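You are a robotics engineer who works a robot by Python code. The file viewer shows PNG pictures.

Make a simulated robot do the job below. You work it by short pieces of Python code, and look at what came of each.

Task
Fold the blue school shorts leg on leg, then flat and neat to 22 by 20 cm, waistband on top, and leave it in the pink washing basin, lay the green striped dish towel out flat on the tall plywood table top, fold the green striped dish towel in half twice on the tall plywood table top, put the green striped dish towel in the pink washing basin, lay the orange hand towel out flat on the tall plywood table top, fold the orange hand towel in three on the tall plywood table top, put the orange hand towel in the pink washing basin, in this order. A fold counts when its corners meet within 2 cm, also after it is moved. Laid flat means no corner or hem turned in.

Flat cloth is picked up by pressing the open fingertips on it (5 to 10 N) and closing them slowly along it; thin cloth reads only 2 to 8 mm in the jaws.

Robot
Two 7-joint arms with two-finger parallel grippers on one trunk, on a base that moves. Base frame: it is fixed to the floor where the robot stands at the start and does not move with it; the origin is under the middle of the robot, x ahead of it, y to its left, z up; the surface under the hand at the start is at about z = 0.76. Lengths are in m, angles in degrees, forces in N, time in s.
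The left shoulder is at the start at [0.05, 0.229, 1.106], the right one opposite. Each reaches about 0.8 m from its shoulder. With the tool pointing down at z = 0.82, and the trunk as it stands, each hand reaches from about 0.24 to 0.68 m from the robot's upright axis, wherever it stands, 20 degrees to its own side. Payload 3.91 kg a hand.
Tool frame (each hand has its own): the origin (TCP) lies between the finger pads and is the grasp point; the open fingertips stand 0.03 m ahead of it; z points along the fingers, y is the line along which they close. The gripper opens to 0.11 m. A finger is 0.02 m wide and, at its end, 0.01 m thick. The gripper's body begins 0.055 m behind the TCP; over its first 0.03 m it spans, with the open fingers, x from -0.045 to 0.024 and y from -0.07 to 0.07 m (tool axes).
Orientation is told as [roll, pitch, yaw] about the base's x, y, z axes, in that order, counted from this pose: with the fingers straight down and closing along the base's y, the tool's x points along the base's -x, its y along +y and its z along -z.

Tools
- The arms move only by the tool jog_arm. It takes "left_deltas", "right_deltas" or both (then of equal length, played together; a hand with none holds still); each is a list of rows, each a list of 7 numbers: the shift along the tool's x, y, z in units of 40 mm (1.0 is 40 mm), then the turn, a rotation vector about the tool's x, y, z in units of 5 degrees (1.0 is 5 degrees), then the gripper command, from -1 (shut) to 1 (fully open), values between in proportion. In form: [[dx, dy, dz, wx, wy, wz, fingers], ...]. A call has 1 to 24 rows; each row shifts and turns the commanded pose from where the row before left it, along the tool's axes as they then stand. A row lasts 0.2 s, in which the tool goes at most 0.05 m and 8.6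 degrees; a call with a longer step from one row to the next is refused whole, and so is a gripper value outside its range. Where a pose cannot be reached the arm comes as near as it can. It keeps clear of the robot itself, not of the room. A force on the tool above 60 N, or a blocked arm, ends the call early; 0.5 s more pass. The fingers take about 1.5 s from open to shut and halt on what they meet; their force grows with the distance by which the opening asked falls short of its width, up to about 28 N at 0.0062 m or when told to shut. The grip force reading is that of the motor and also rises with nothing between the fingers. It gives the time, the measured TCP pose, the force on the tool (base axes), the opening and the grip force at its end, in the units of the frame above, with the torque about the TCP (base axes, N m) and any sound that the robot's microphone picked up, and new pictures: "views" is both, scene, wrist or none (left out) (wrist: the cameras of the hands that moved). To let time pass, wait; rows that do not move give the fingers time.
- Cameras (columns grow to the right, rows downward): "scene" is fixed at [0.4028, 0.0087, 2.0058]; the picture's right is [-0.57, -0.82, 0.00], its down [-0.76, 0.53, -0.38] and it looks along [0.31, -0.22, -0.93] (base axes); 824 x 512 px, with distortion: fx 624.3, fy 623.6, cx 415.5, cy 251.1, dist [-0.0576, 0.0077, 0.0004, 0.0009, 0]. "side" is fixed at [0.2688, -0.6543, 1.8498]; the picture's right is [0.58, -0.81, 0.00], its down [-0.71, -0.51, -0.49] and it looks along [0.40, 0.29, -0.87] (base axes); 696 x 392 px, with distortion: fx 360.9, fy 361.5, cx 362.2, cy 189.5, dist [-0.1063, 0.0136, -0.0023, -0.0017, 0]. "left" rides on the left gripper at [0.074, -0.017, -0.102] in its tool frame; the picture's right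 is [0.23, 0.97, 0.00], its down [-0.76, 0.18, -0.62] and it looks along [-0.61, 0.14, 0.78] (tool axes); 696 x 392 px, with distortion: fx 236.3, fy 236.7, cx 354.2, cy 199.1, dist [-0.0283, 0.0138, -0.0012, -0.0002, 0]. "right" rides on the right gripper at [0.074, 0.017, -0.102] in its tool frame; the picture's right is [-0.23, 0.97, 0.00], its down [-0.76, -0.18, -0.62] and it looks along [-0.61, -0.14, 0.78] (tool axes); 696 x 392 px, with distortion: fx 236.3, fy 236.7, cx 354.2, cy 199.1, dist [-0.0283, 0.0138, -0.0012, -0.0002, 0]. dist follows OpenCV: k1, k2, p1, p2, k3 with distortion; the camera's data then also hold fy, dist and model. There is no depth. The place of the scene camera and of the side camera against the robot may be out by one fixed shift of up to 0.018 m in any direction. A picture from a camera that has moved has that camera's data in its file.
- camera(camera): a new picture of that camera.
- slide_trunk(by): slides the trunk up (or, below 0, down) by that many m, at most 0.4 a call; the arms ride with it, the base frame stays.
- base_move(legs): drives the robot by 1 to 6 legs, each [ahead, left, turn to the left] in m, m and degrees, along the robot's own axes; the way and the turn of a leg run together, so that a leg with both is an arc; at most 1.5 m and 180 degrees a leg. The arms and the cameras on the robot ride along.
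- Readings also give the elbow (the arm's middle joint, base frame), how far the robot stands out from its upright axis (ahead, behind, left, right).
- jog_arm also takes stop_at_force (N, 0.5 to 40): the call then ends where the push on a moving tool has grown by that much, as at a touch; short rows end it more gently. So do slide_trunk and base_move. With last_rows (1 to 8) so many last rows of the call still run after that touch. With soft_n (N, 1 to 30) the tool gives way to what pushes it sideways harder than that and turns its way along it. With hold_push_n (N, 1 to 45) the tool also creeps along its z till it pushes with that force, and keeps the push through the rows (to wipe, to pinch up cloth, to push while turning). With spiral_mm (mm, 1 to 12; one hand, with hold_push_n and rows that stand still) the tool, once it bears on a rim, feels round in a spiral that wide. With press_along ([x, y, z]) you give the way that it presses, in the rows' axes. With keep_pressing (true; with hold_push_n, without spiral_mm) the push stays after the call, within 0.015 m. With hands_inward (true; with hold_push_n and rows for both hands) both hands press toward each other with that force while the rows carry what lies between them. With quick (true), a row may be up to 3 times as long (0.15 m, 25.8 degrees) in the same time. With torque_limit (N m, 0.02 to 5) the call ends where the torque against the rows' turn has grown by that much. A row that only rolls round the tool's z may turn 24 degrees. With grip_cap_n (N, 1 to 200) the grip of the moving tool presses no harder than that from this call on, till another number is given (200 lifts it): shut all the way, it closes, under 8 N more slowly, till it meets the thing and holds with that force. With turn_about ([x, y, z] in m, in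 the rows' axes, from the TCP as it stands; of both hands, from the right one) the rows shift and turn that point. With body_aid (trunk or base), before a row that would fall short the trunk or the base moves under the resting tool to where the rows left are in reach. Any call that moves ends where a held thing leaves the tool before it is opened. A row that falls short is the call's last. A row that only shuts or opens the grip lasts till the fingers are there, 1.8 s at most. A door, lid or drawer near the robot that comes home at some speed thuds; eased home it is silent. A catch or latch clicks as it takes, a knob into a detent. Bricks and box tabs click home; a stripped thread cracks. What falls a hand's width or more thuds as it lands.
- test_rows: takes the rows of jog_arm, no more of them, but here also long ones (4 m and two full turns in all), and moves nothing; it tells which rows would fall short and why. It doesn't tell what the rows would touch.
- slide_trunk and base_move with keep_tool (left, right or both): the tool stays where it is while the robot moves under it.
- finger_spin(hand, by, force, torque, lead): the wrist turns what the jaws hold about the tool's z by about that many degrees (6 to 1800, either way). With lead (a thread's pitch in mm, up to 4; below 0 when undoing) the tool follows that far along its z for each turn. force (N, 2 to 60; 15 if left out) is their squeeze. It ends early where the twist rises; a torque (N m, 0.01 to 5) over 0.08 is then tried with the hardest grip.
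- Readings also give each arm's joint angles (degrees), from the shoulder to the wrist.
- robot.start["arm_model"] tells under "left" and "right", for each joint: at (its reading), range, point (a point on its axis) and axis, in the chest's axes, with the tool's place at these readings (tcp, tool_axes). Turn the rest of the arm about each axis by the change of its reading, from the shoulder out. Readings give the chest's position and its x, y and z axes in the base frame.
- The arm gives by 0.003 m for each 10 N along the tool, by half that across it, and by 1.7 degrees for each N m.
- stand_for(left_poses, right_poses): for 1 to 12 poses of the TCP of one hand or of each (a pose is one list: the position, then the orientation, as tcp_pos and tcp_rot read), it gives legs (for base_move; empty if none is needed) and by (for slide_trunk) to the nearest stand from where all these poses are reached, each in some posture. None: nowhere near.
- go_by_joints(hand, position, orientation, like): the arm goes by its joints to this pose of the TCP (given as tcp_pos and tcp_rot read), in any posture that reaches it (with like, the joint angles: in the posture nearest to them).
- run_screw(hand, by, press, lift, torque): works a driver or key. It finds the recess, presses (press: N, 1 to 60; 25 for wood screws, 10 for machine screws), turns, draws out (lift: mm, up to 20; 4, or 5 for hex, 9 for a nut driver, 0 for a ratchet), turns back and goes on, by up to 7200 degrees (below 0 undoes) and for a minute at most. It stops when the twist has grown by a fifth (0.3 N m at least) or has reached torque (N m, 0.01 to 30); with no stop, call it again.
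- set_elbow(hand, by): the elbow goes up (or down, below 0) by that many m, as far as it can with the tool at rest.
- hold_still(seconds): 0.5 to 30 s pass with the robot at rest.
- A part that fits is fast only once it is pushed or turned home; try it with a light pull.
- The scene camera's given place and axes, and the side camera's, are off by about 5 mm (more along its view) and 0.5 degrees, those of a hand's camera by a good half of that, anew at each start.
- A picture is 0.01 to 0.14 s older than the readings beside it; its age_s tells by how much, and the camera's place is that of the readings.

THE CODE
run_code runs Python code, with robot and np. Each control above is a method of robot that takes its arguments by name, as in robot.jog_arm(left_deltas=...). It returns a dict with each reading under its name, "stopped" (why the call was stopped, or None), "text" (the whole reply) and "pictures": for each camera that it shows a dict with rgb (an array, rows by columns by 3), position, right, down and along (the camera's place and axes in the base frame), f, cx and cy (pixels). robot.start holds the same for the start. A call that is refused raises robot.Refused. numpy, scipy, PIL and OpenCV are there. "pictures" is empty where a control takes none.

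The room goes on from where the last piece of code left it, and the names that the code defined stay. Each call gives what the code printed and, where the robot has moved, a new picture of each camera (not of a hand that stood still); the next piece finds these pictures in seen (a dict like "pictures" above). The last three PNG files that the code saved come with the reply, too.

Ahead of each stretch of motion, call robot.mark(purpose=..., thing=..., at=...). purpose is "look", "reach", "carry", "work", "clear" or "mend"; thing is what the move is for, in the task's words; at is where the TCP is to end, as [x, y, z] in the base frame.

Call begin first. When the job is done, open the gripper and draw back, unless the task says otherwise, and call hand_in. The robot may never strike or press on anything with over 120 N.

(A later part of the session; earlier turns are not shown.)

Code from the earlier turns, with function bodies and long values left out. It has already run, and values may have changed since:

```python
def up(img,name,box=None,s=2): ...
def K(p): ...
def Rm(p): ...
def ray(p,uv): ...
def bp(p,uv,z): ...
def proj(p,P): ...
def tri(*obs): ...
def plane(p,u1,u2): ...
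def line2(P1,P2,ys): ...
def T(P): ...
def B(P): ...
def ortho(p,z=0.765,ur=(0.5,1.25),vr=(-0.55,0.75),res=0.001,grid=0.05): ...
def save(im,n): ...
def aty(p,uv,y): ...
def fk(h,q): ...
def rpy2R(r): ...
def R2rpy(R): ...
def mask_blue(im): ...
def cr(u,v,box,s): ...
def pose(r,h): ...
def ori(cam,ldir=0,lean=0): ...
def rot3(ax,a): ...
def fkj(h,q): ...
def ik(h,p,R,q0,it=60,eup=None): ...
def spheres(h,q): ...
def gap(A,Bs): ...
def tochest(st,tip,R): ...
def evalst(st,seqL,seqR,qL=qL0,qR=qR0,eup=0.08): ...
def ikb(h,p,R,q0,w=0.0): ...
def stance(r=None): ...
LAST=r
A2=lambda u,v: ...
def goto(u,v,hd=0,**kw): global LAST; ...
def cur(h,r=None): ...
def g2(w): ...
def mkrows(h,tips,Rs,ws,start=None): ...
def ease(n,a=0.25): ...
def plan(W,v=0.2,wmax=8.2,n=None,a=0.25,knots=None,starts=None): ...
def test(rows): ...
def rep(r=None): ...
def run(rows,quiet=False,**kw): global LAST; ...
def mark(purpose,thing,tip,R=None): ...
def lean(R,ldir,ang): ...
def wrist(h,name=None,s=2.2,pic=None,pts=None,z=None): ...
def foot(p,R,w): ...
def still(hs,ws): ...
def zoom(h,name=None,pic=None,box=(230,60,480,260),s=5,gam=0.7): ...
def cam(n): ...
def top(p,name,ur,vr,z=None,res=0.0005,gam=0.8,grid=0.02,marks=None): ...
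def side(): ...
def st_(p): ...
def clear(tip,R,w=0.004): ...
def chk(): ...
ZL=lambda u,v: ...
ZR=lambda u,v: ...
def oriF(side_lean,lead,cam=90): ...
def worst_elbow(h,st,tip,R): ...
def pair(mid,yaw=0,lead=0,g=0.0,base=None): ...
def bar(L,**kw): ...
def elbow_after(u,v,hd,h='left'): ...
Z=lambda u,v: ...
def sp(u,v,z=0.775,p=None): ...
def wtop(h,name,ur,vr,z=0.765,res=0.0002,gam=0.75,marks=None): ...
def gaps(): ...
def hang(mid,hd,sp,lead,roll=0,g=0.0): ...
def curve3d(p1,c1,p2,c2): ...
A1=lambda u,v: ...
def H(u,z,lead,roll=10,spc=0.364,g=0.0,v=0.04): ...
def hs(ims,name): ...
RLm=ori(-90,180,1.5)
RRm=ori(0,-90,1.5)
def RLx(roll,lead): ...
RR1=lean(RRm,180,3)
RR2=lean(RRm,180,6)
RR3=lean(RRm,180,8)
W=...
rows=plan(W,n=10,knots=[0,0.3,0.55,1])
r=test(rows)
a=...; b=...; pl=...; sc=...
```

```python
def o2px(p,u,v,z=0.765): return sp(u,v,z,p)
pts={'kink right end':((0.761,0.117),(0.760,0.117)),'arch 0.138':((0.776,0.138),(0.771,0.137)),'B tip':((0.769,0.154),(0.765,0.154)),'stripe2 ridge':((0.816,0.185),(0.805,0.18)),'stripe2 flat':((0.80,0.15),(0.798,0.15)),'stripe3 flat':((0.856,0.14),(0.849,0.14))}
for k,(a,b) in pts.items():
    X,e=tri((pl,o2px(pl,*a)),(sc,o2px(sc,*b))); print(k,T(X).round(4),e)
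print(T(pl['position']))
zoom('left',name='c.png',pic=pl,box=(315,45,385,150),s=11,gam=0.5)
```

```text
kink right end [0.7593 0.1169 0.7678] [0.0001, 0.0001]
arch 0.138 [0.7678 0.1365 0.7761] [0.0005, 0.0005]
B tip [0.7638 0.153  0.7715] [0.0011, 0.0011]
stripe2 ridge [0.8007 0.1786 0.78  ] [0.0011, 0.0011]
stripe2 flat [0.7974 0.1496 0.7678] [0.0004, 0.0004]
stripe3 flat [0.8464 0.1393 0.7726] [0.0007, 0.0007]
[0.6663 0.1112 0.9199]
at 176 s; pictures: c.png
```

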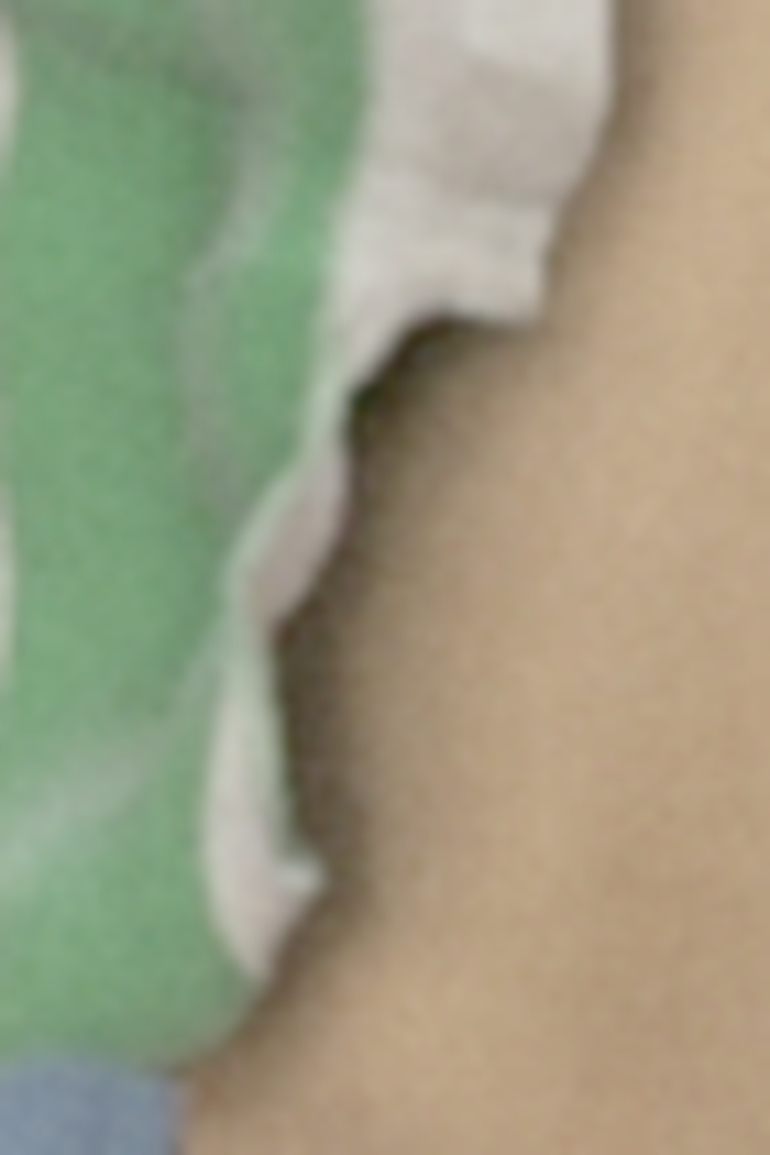

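```python
W={'left':[([0.757,0.145,0.795],RLx(-3,16),0.03),([0.770,0.134,0.767],RLm,0.03)]}
rows=plan(W,v=0.1); r=test(rows)
if 'every row' in r['text']:
    mark('mend','green striped dish towel',[0.770,0.134,0.764],RLm); run(rows,quiet=True)
    run(still(['left'],[0.03]*4),hold_push_n=6)
    zoom('left',name='c.png',box=(240,70,440,230),s=5,gam=0.6)
```

```text
6 rows: every row is in reach
left tip [0.7706 0.1338 0.7635] z [ 0.03  0.01 -1.  ] x [-0.   -1.   -0.01] w 0.0282 gf 0.1 F [-1.5  1.6  7.3] q [88, 31, -111, 108, -100, 70, -11] elb [0.69 0.4  1.09]
right tip [ 1.0134 -0.1859  0.7629] z [ 0.14  0.02 -0.99] x [ 0.99 -0.    0.14] w 0.0027 gf 27.8 F [0.6 0.3 0.4] q [77, 20, -87, 42, -99, 72, 23] elb [ 0.7  -0.29  1.04]
stance [ 0.3639  0.0308 -0.1423  1.1051] t 178.8 stopped None
["left joints allow a turn about the tool's z of: [160.0, -190.0]"]
at 179 s; pictures: scene, left, side, c.png
```

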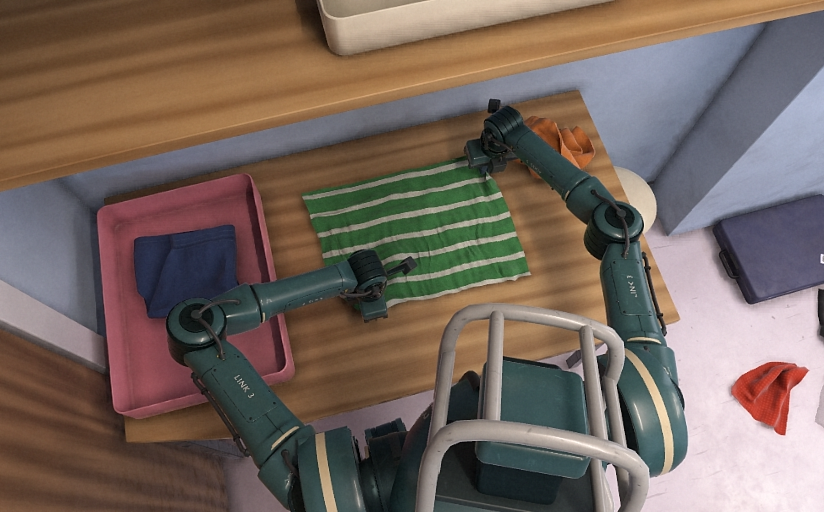

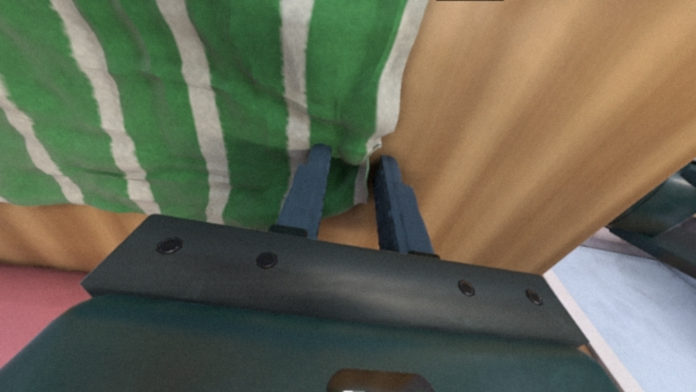

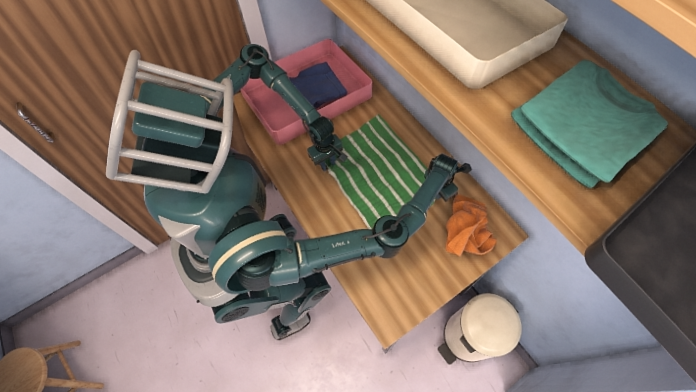

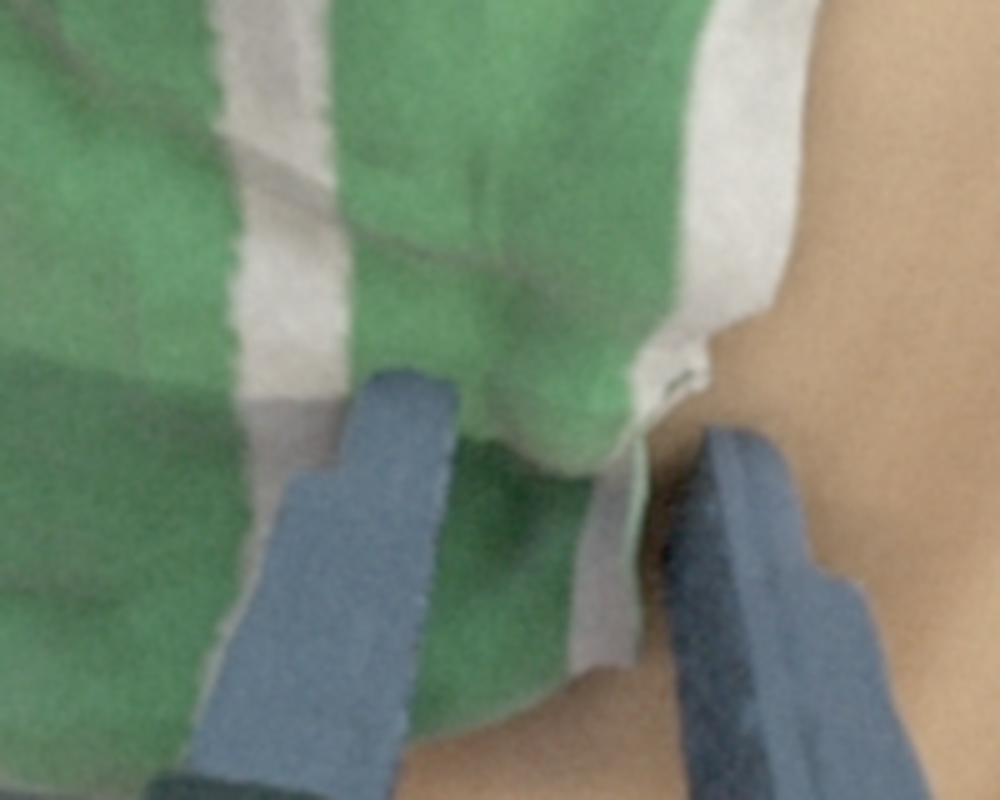

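```python
ws=[0.028,0.023,0.018,0.013,0.008,0.003,0.0,0.0]
sh=[0]+[-0.002/0.04]*6+[0]
run({'left':[[0,s,0,0,0,0,g2(w)] for s,w in zip(sh,ws)]},hold_push_n=6)
if LAST['left_width']>0.0005:
    W={'left':[([0.795,0.132,0.812],RLx(3,0),0.0),([0.85,0.125,0.845],RLx(3,-6),0.0),([0.905,0.118,0.825],RLx(0,-12),0.0),([0.925,0.115,0.795],RLx(-3,-14),0.0)]}
    rows=plan(W,v=0.12); r=test(rows); chk(); gaps()
    if 'every row' in r['text']:
        mark('mend','green striped dish towel',[0.925,0.115,0.795],RLx(-3,-14)); run(rows)
        sc=cam('scene'); sd=side(); up(sc['rgb'],'a.png',(290,190,450,320),7); up(sd['rgb'],'b.png',(310,110,410,200),9)
        pl=zoom('left',name='c.png',box=(200,20,540,260),s=3.5,gam=0.6)
```

```text
left tip [0.7817 0.1331 0.7639] z [ 0.02  0.   -1.  ] x [-0. -1. -0.] w 0.0024 gf 15.1 F [-1.4  1.1  7.5] q [88, 31, -110, 105, -99, 70, -13] elb [0.69 0.4  1.09]
right tip [ 1.0134 -0.1859  0.7627] z [ 0.14  0.02 -0.99] x [ 0.99 -0.    0.14] w 0.0027 gf 28.7 F [0.6 0.1 0.8] q [77, 20, -87, 42, -99, 72, 23] elb [ 0.7  -0.29  1.04]
stance [ 0.3641  0.0308 -0.1477  1.105 ] t 180.6 stopped None
["left joints allow a turn about the tool's z of: [160.0, -190.0]"]
11 rows: every row is in reach
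left body over table 0.096 to basin 0.129 top 1.108
gap min 0.137 ik err 0.0 end q [  84.    6. -100.   40.  -76.   89.  -57.] [ 77.  20. -87.  42. -99.  72.  23.]
left tip [0.9257 0.1153 0.7927] z [-0.24 -0.05 -0.97] x [ 0.01 -1.    0.05] w 0.0024 gf 15.3 F [ 0.1 -0.4  0.1] q [83, 6, -100, 40, -76, 88, -57] elb [0.72 0.27 1.07]
right tip [ 1.0136 -0.1858  0.7625] z [ 0.14  0.02 -0.99] x [ 0.99 -0.    0.14] w 0.0027 gf 27.8 F [0.7 0.2 0.4] q [77, 20, -87, 42, -99, 72, 23] elb [ 0.7  -0.29  1.04]
stance [ 0.3644  0.0309 -0.1477  1.105 ] t 183.3 stopped None
["left joints allow a turn about the tool's z of: [110.0, -230.0]"]
at 183 s; pictures: scene, left, side, a.png, b.png, c.png
```

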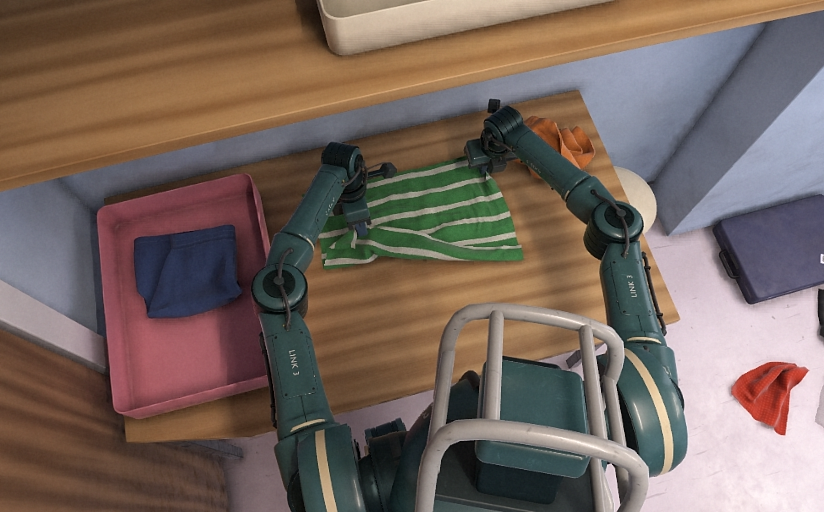

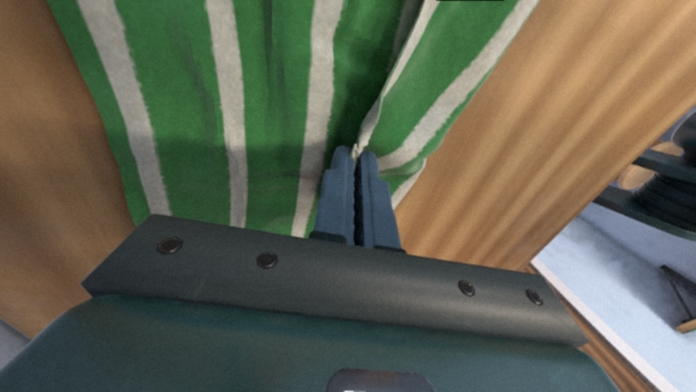

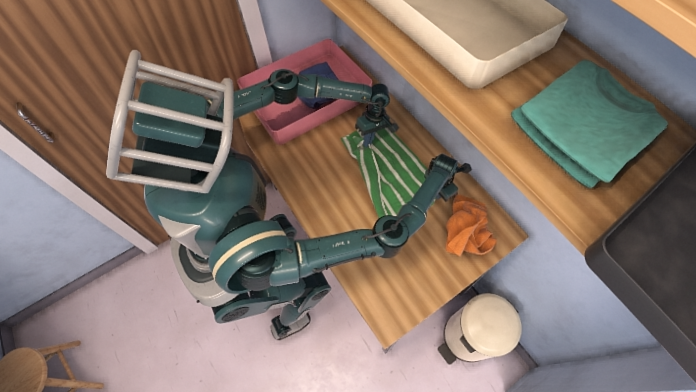

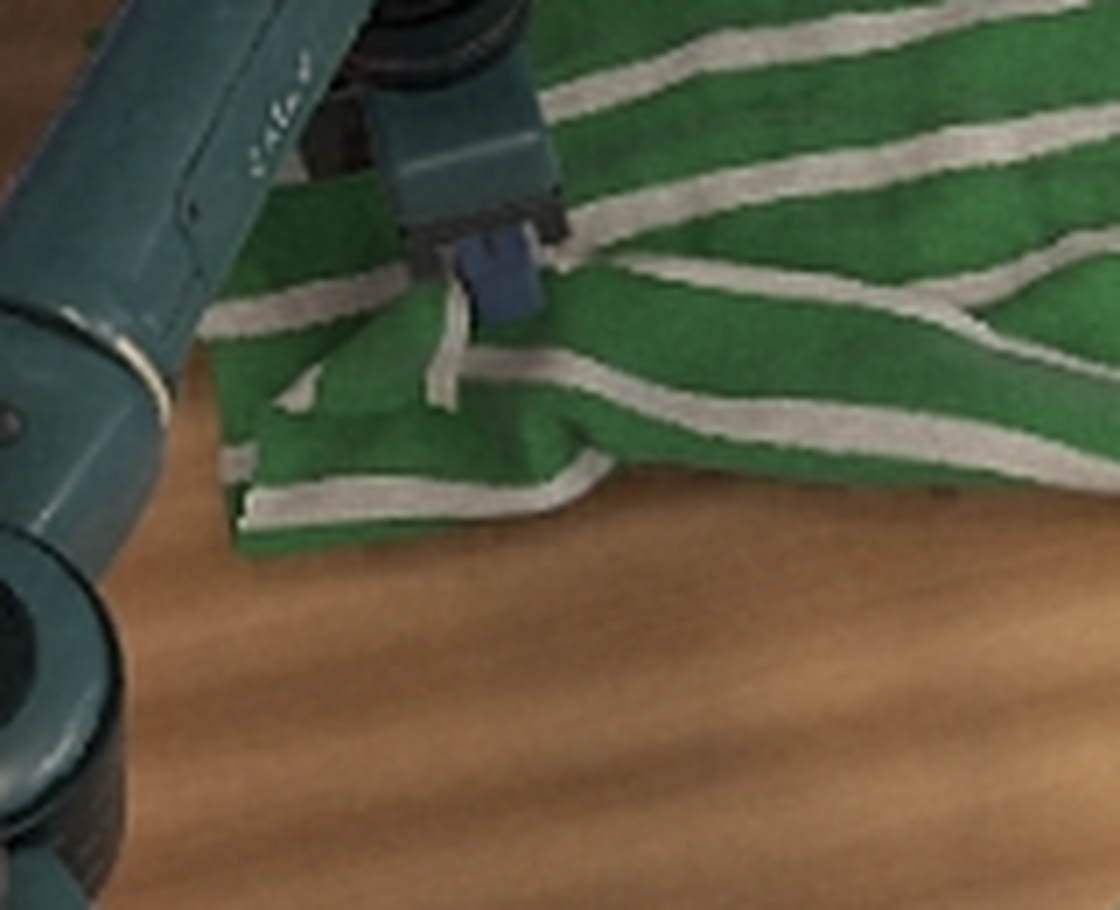

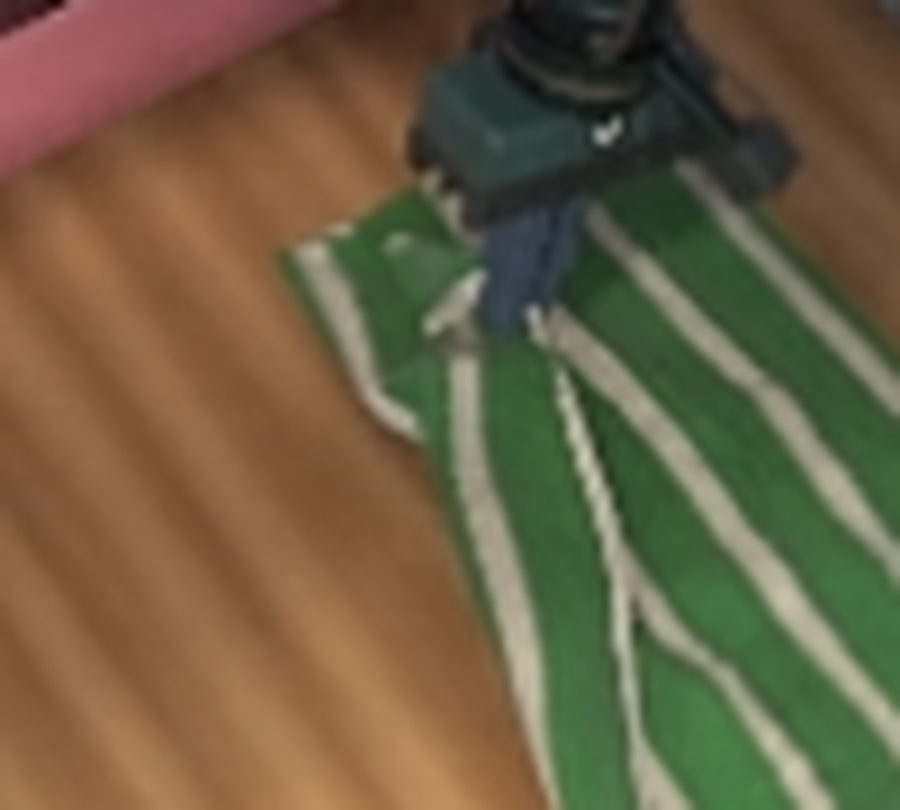

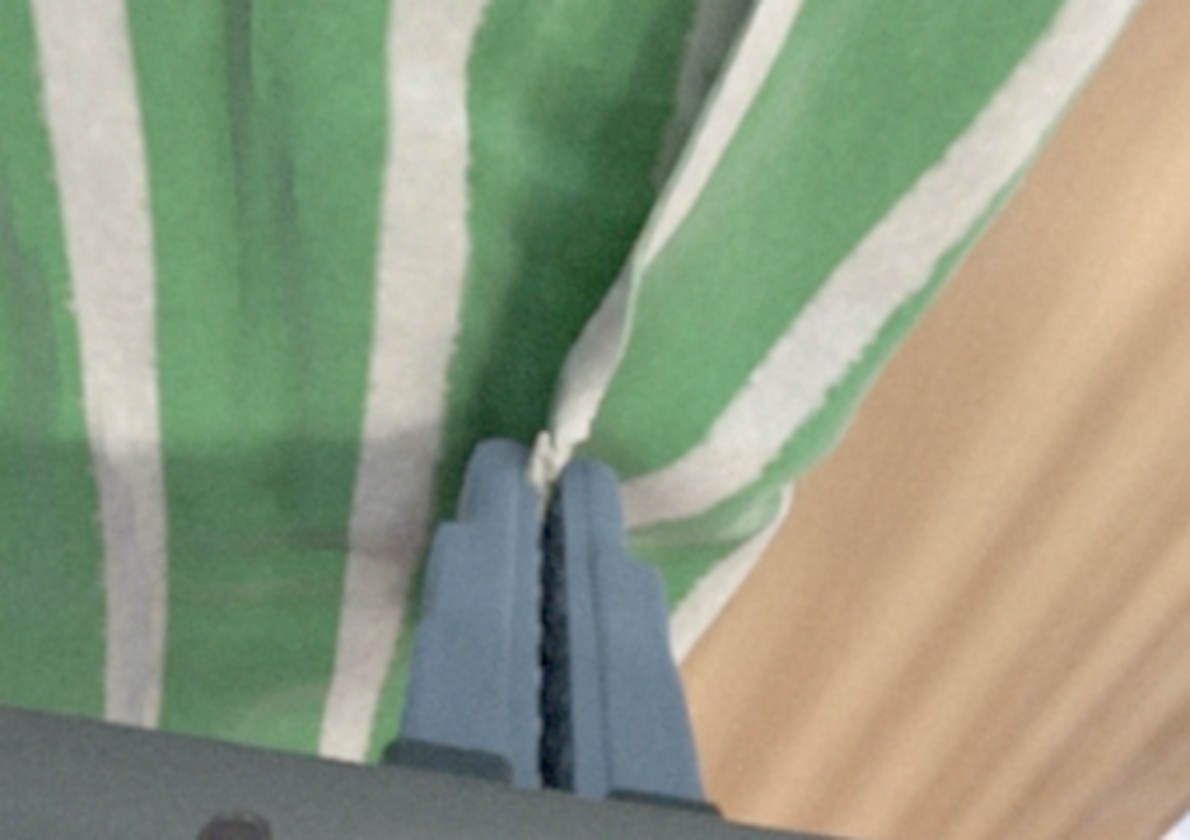

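```python
def S_(x,y): return (290+x/7,190+y/7)
def D_(x,y): return (310+x/9,110+y/9)
for k,(a,b) in {'tip':((452,408),(426,330)),'B':((455,285),(475,280)),'A':((277,405),(386,240)),'stripe3 end':((240,525),(297,255))}.items():
    X,e=tri((sc,S_(*a)),(sd,D_(*b))); print(k,T(X).round(4),e)
```

```text
tip [0.9037 0.1399 0.7705] [0.0008, 0.0008]
B [0.9245 0.1302 0.8035] [0.0045, 0.0045]
A [0.9194 0.1917 0.7652] [0.0021, 0.0021]
stripe3 end [0.8869 0.2112 0.7576] [0.0019, 0.0019]
at 183 s; pictures: none, as the robot has not moved
```

```python
def RH(hd,lead,roll=0): return lean(lean(ori(hd-90),hd-90,roll),hd+180,lead)   # left hand, fingers pointing to heading hd, camera on the right
W={'left':[([0.934,0.114,0.776],RLx(-3,-12),0.0)]}
rows=plan(W,n=3); r=test(rows)
mark('mend','green striped dish towel',[0.875,0.14,0.815],RH(8,35)); run(rows,quiet=True)
W={'left':[([0.935,0.114,0.777],RLx(-3,-12),0.018),([0.932,0.112,0.815],RLx(-2,-2),0.022),([0.905,0.122,0.83],RH(4,17),0.025),([0.875,0.138,0.812],RH(8,35),0.025)]}
rows=plan(W,n=13,knots=[0,0.22,0.45,0.72,1],a=0.12); r=test(rows); chk()
if 'every row' in r['text']:
    run(rows)
    sc=cam('scene'); sd=side(); up(sc['rgb'],'a.png',(290,190,450,320),7); up(sd['rgb'],'b.png',(310,110,410,200),9)
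    pl=zoom('left',name='c.png',box=(220,20,460,200),s=5,gam=0.6)
```

```text
3 rows: every row is in reach
13 rows: every row is in reach
left body over table 0.081 to basin 0.137 top 1.092
left tip [0.8747 0.1383 0.8117] z [ 0.57  0.08 -0.82] x [ 0.14 -0.99  0.  ] w 0.0231 gf 0.0 F [-0.3  2.   1.1] q [95, 28, -117, 111, -133, 71, 16] elb [0.7  0.39 1.12]
right tip [ 1.0137 -0.1859  0.7625] z [ 0.14  0.02 -0.99] x [ 0.99 -0.    0.14] w 0.0027 gf 27.7 F [0.4 0.  0.2] q [77, 20, -87, 42, -99, 72, 23] elb [ 0.7  -0.29  1.04]
stance [ 0.3644  0.0307 -0.1477  1.1043] t 187.7 stopped None
["left joints allow a turn about the tool's z of: [210.0, -190.0]"]
at 188 s; pictures: scene, left, side, a.png, b.png, c.png
```

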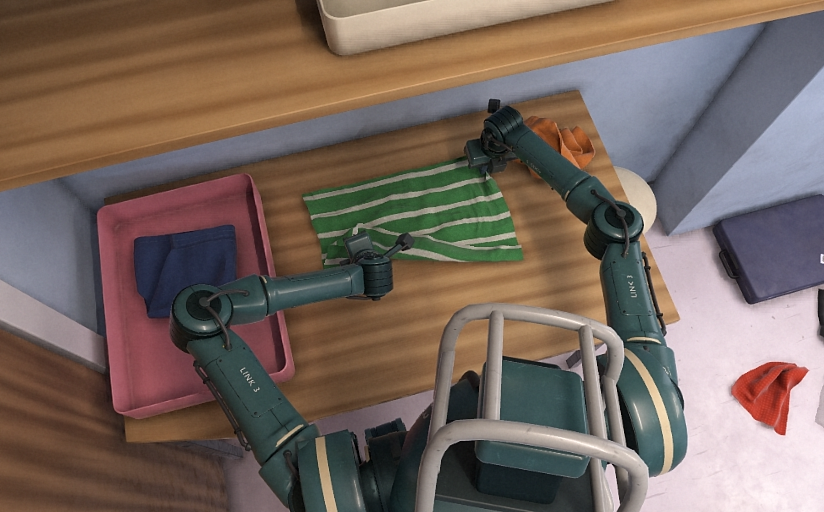

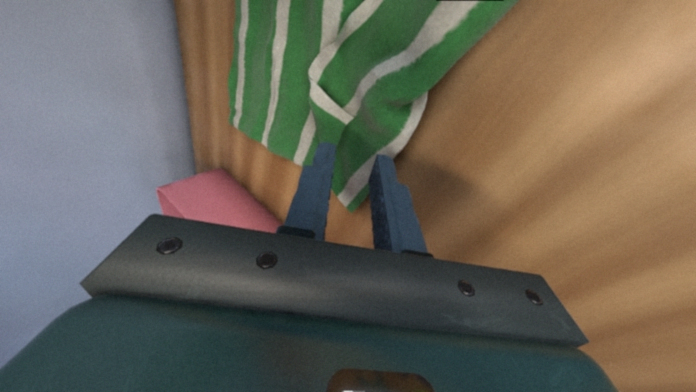

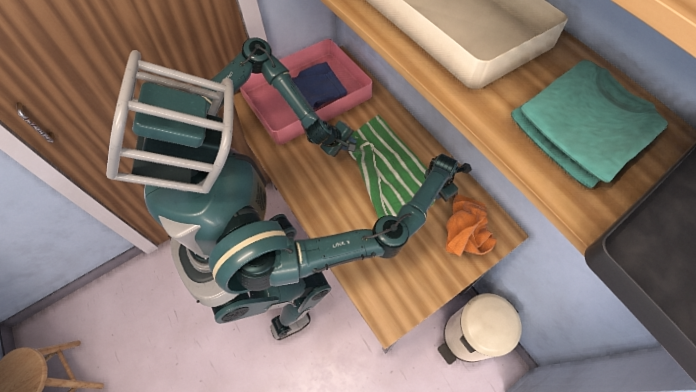

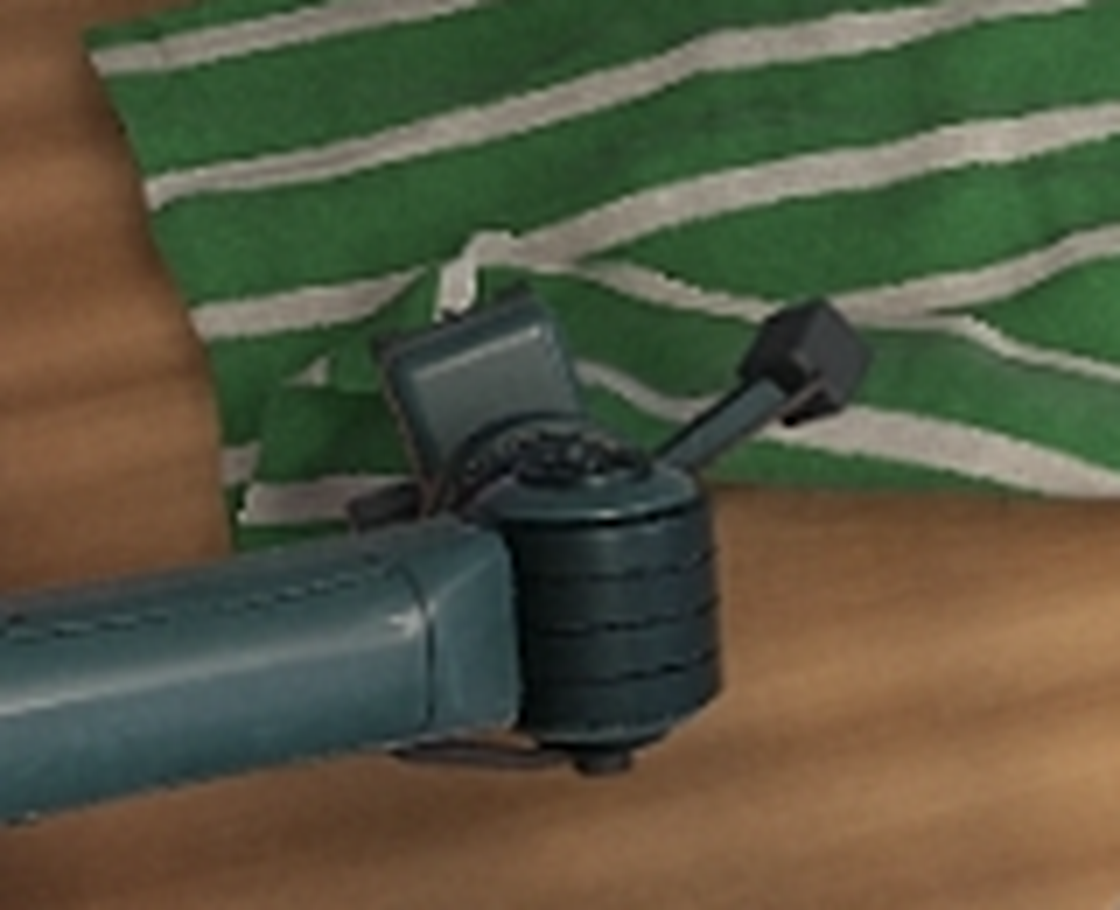

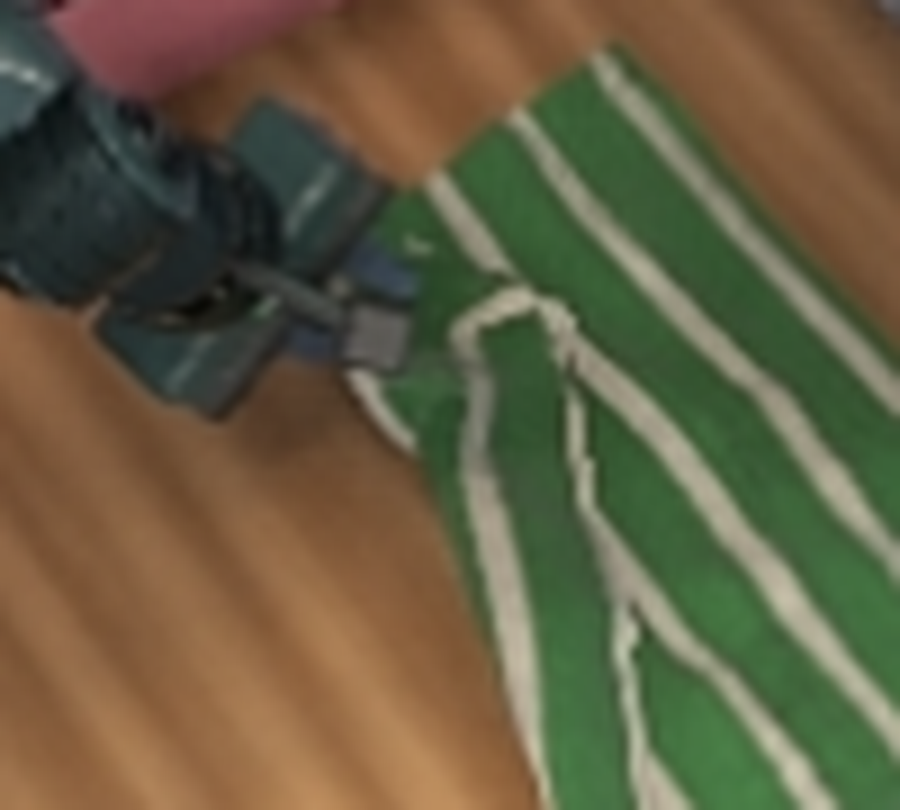

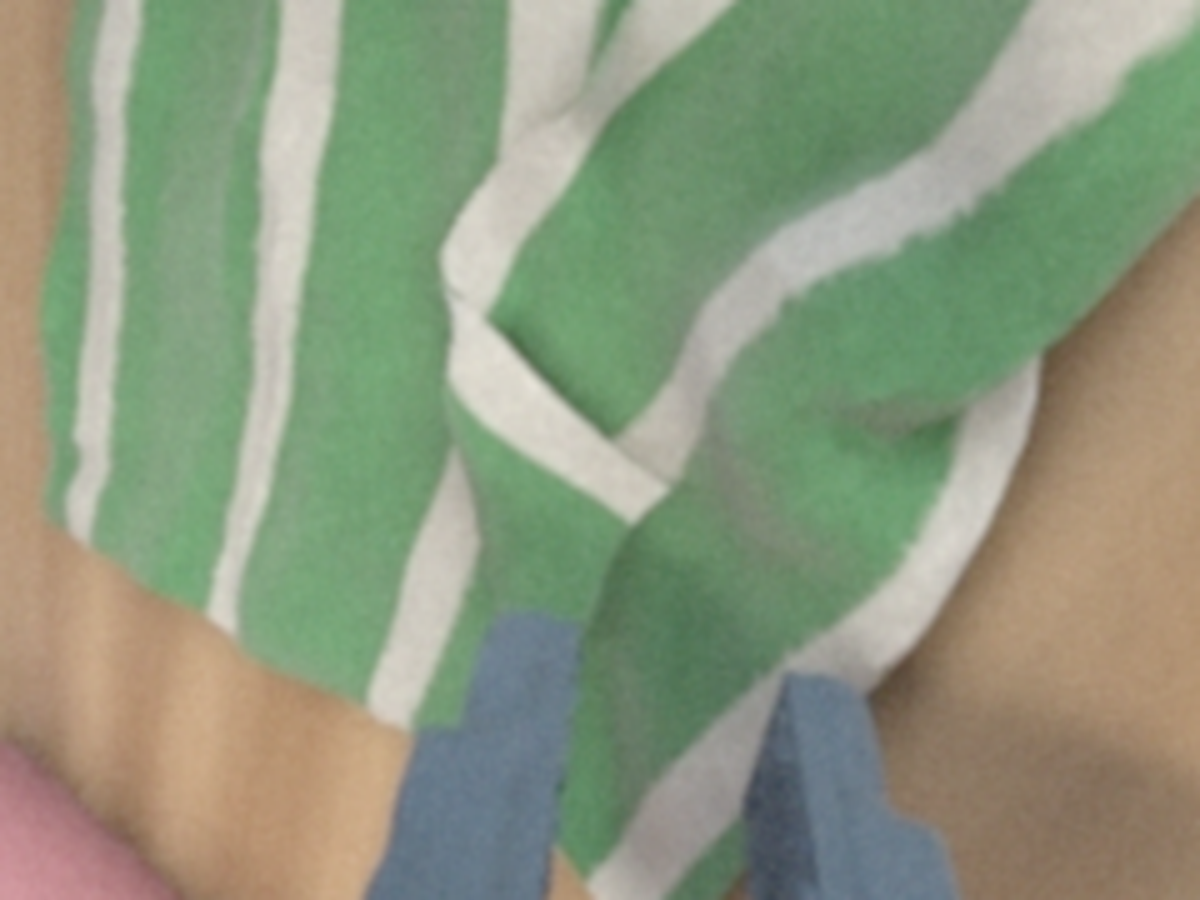

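```python
up(sd['rgb'],'b.png',(350,132,382,164),28)
zoom('left',name='c.png',pic=pl,box=(295,65,385,150),s=11,gam=0.8)
def L_(x,y): return (220+x/5,20+y/5)
for k,(a,b) in {'tip':((668,487),(457,352)),'B':((447,290),(535,300))}.items():
    X,e=tri((pl,L_(*a)),(sd,D_(*b))); print(k,T(X).round(4),e)
for z in (0.77,0.78,0.79): print(z,T(bp(pl,L_(668,487),z)).round(4),T(bp(pl,L_(447,290),z)).round(4), np.round((np.array(sp(*T(bp(pl,L_(668,487),z)),p=sd))-[350,132])*28))
```

```text
tip [0.9217 0.1443 0.7412] [0.0035, 0.0035]
B [0.939  0.1147 0.7942] [0.0018, 0.0018]
0.77 [0.9094 0.1336 0.77  ] [0.9611 0.1271 0.77  ] [273. 421.]
0.78 [0.9041 0.1288 0.78  ] [0.9525 0.1227 0.78  ] [259. 419.]
0.79 [0.8987 0.124  0.79  ] [0.944  0.1183 0.79  ] [245. 416.]
at 188 s; pictures: b.png, c.png
```

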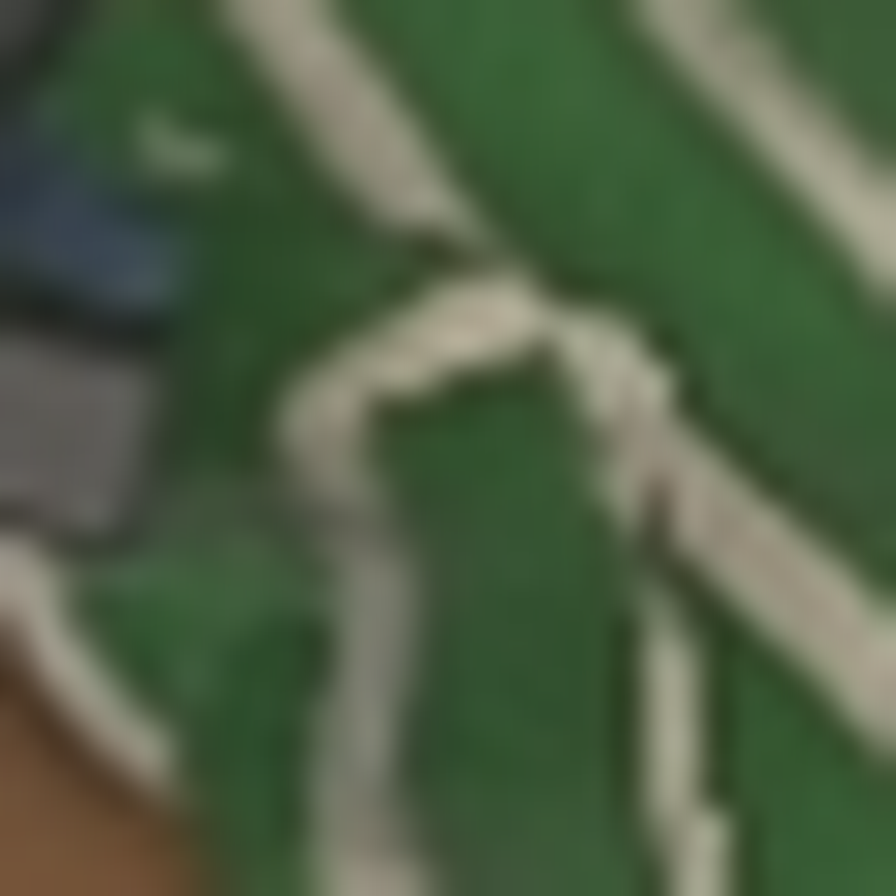

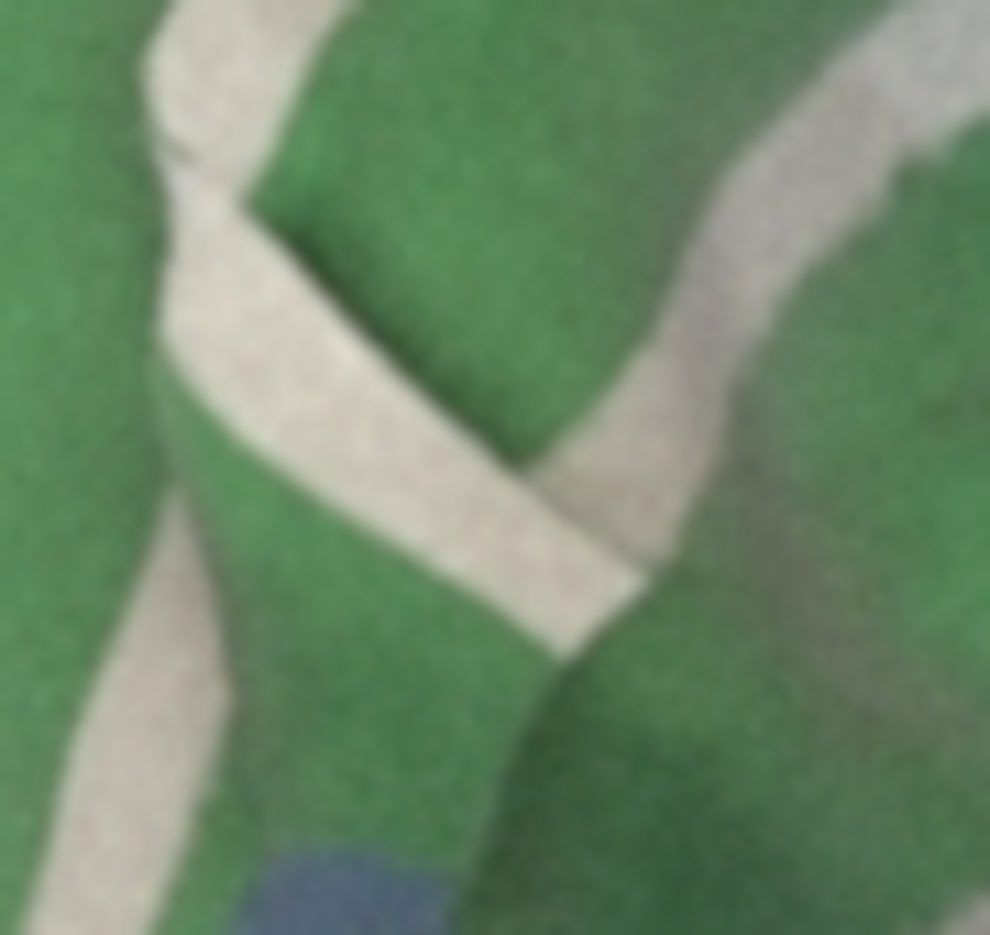

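```python
up(sc['rgb'],'a.png',(325,215,375,255),22)
c1=[L_(445,270),L_(450,330),L_(450,400),L_(468,470),L_(485,550)]
c2=[S_(490,232),S_(470,240),S_(445,262),S_(420,275),S_(380,310),S_(340,345),S_(285,385)]
print(curve3d(pl,c1,sc,c2).round(4))
for z in(0.775,0.785,0.795): print(z,[T(bp(pl,c,z))[:2].round(3).tolist() for c in c1],[T(bp(sc,c,z))[:2].round(3).tolist() for c in c2])
```

```text
[[0.9548 0.1207 0.7787 0.    ]
 [0.9507 0.128  0.7796 0.0001]
 [0.9468 0.1377 0.7804 0.    ]
 [0.9429 0.1485 0.7766 0.    ]
 [0.9367 0.1608 0.7745 0.    ]]
0.775 [[0.958, 0.122], [0.954, 0.13], [0.951, 0.141], [0.944, 0.149], [0.936, 0.16]] [[0.957, 0.115], [0.956, 0.122], [0.951, 0.131], [0.949, 0.14], [0.94, 0.154], [0.932, 0.169], [0.923, 0.188]]
0.785 [[0.949, 0.118], [0.946, 0.126], [0.943, 0.135], [0.936, 0.143], [0.929, 0.154]] [[0.953, 0.116], [0.952, 0.122], [0.946, 0.131], [0.944, 0.14], [0.936, 0.154], [0.927, 0.168], [0.919, 0.187]]
0.795 [[0.941, 0.114], [0.938, 0.121], [0.935, 0.13], [0.929, 0.138], [0.922, 0.147]] [[0.948, 0.116], [0.947, 0.122], [0.942, 0.131], [0.939, 0.14], [0.931, 0.154], [0.923, 0.168], [0.914, 0.187]]
at 188 s; pictures: a.png
```

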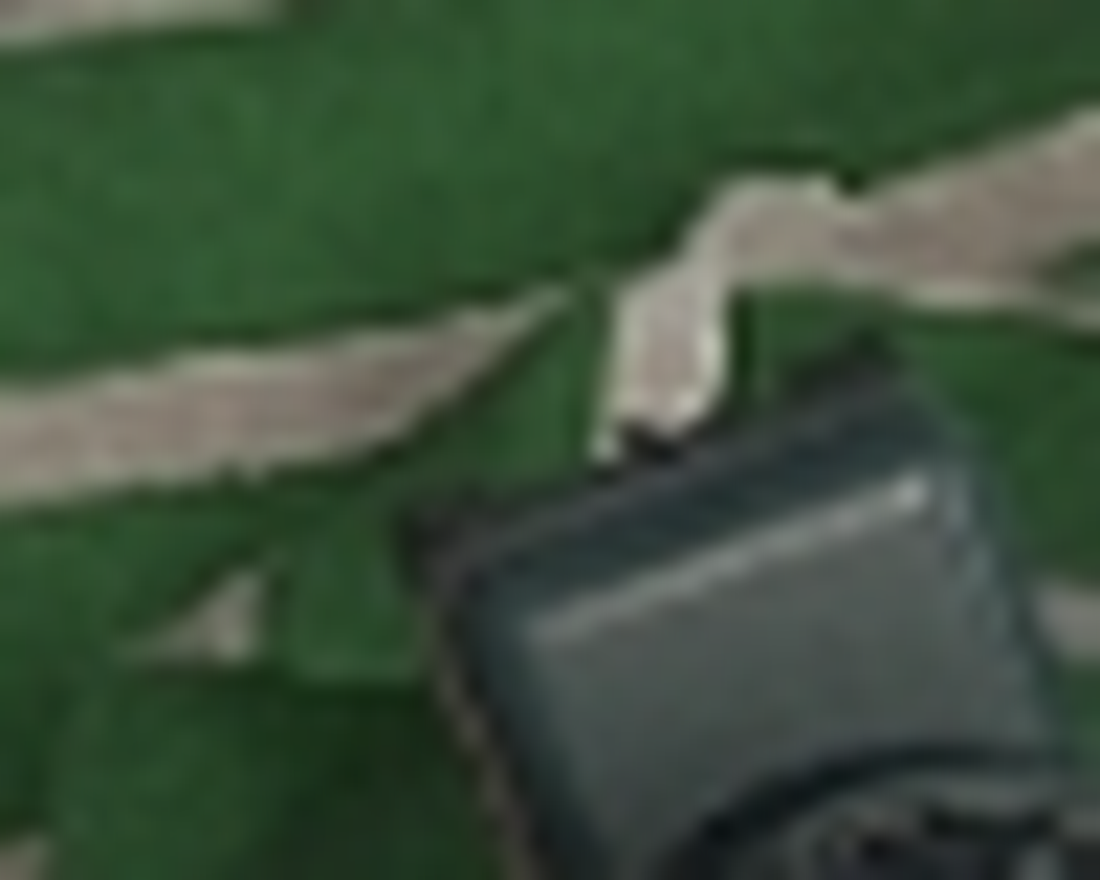

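```python
Rk=RH(24,0)
W={'left':[([0.922,0.14,0.808],RH(18,12),0.026),([0.9375,0.1405,0.79],RH(24,1),0.026),([0.9385,0.141,0.7705],Rk,0.026)]}
rows=plan(W,v=0.1); r=test(rows); chk()
if 'every row' in r['text']:
    mark('mend','green striped dish towel',[0.9385,0.141,0.77],Rk); run(rows)
    pl=zoom('left',name='c.png',box=(250,70,450,230),s=6,gam=0.6)
```

```text
7 rows: every row is in reach
left body over table 0.086 to basin 0.103 top 1.071
left tip [0.9377 0.1403 0.7703] z [-0.  0. -1.] x [ 0.4  -0.91 -0.  ] w 0.0262 gf 0.1 F [-0.2  0.3  0.3] q [85, 16, -105, 60, -86, 74, -22] elb [0.72 0.33 1.07]
right tip [ 1.0137 -0.1859  0.7625] z [ 0.14  0.02 -0.99] x [ 0.99 -0.    0.14] w 0.0027 gf 27.9 F [0.3 0.  0.3] q [77, 20, -87, 42, -99, 72, 23] elb [ 0.7  -0.29  1.04]
stance [ 0.3644  0.0308 -0.1477  1.1043] t 189.4 stopped None
["left joints allow a turn about the tool's z of: [150.0, -190.0]"]
at 189 s; pictures: scene, left, side, c.png
```

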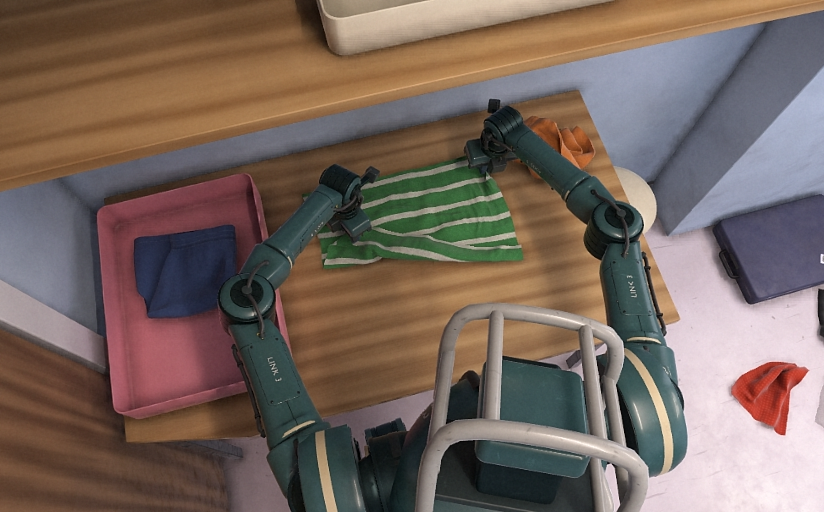

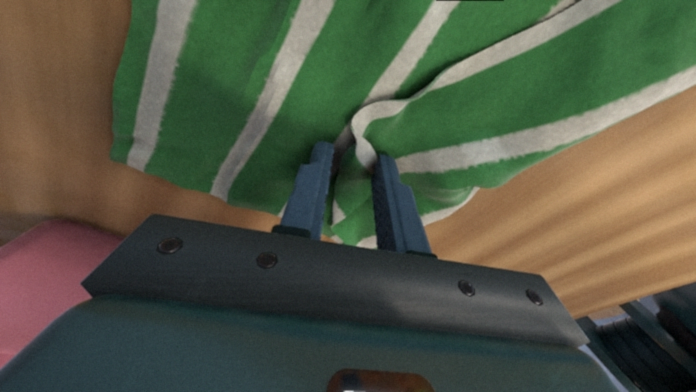

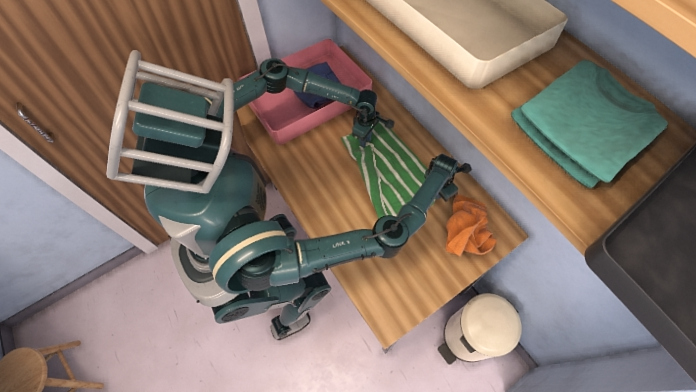

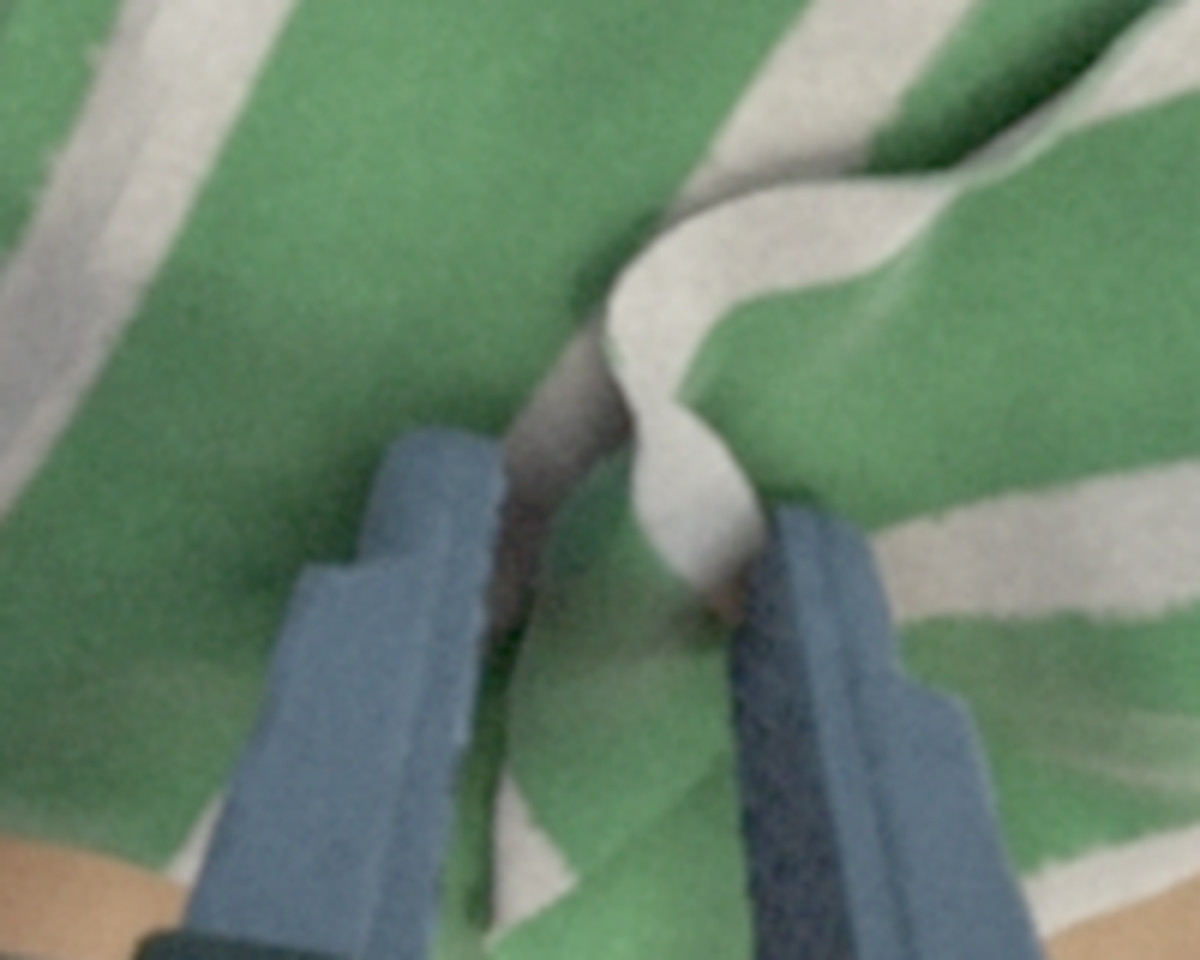

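```python
t0,R0_=cur('left'); y=R0_[:,1]
W={'left':[(t0+y*0.002+[0,0,-0.0012],None,0.021),(t0+y*0.009+[0,0,-0.0012],None,0.004),(t0+y*0.010+[0,0,-0.0012],None,0.0),(t0+y*0.010+[0,0,-0.0012],None,0.0)]}
rows=plan(W,n=8,a=0,knots=[0,0.125,0.625,0.75,1]); run(rows)
pl=zoom('left',name='b.png',box=(250,70,450,230),s=5,gam=0.6)
if LAST['left_width']>0.0005:
    W={'left':[([0.918,0.14,0.795],RH(18,0),0.0),([0.885,0.152,0.83],RH(2,0),0.0)]}
    rows=plan(W,v=0.1); r=test(rows); run(rows)
    sc=cam('scene'); sd=side(); up(sd['rgb'],'a.png',(310,110,410,200),9)
    pl=zoom('left',name='c.png',box=(220,20,500,230),s=4,gam=0.6)
```

```text
left tip [0.9287 0.1366 0.7693] z [-0.  0. -1.] x [ 0.4  -0.91 -0.  ] w 0.0024 gf 24.0 F [0.1 0.7 0.6] q [85, 17, -105, 63, -87, 74, -20] elb [0.72 0.33 1.07]
right tip [ 1.0137 -0.1859  0.7625] z [ 0.14  0.02 -0.99] x [ 0.99 -0.    0.14] w 0.0027 gf 27.5 F [0.4 0.  0. ] q [77, 20, -87, 42, -99, 72, 23] elb [ 0.7  -0.29  1.04]
stance [ 0.3644  0.0307 -0.1477  1.1043] t 191.1 stopped None
["left joints allow a turn about the tool's z of: [150.0, -190.0]"]
5 rows: every row is in reach
left tip [0.8848 0.1518 0.8298] z [ 0. -0. -1.] x [ 0.04 -1.    0.  ] w 0.0024 gf 24.3 F [-0.   0.1  0.3] q [93, 27, -104, 82, -86, 77, -33] elb [0.7  0.38 1.11]
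right tip [ 1.0135 -0.1858  0.7624] z [ 0.13  0.02 -0.99] x [ 0.99 -0.    0.13] w 0.0027 gf 27.8 F [ 0.2 -0.   0.4] q [77, 20, -87, 42, -99, 72, 23] elb [ 0.7  -0.29  1.04]
stance [ 0.3646  0.031  -0.1477  1.1058] t 192.5 stopped None
["left joints allow a turn about the tool's z of: [140.0, -200.0]"]
at 193 s; pictures: scene, left, side, b.png, a.png, c.png
```

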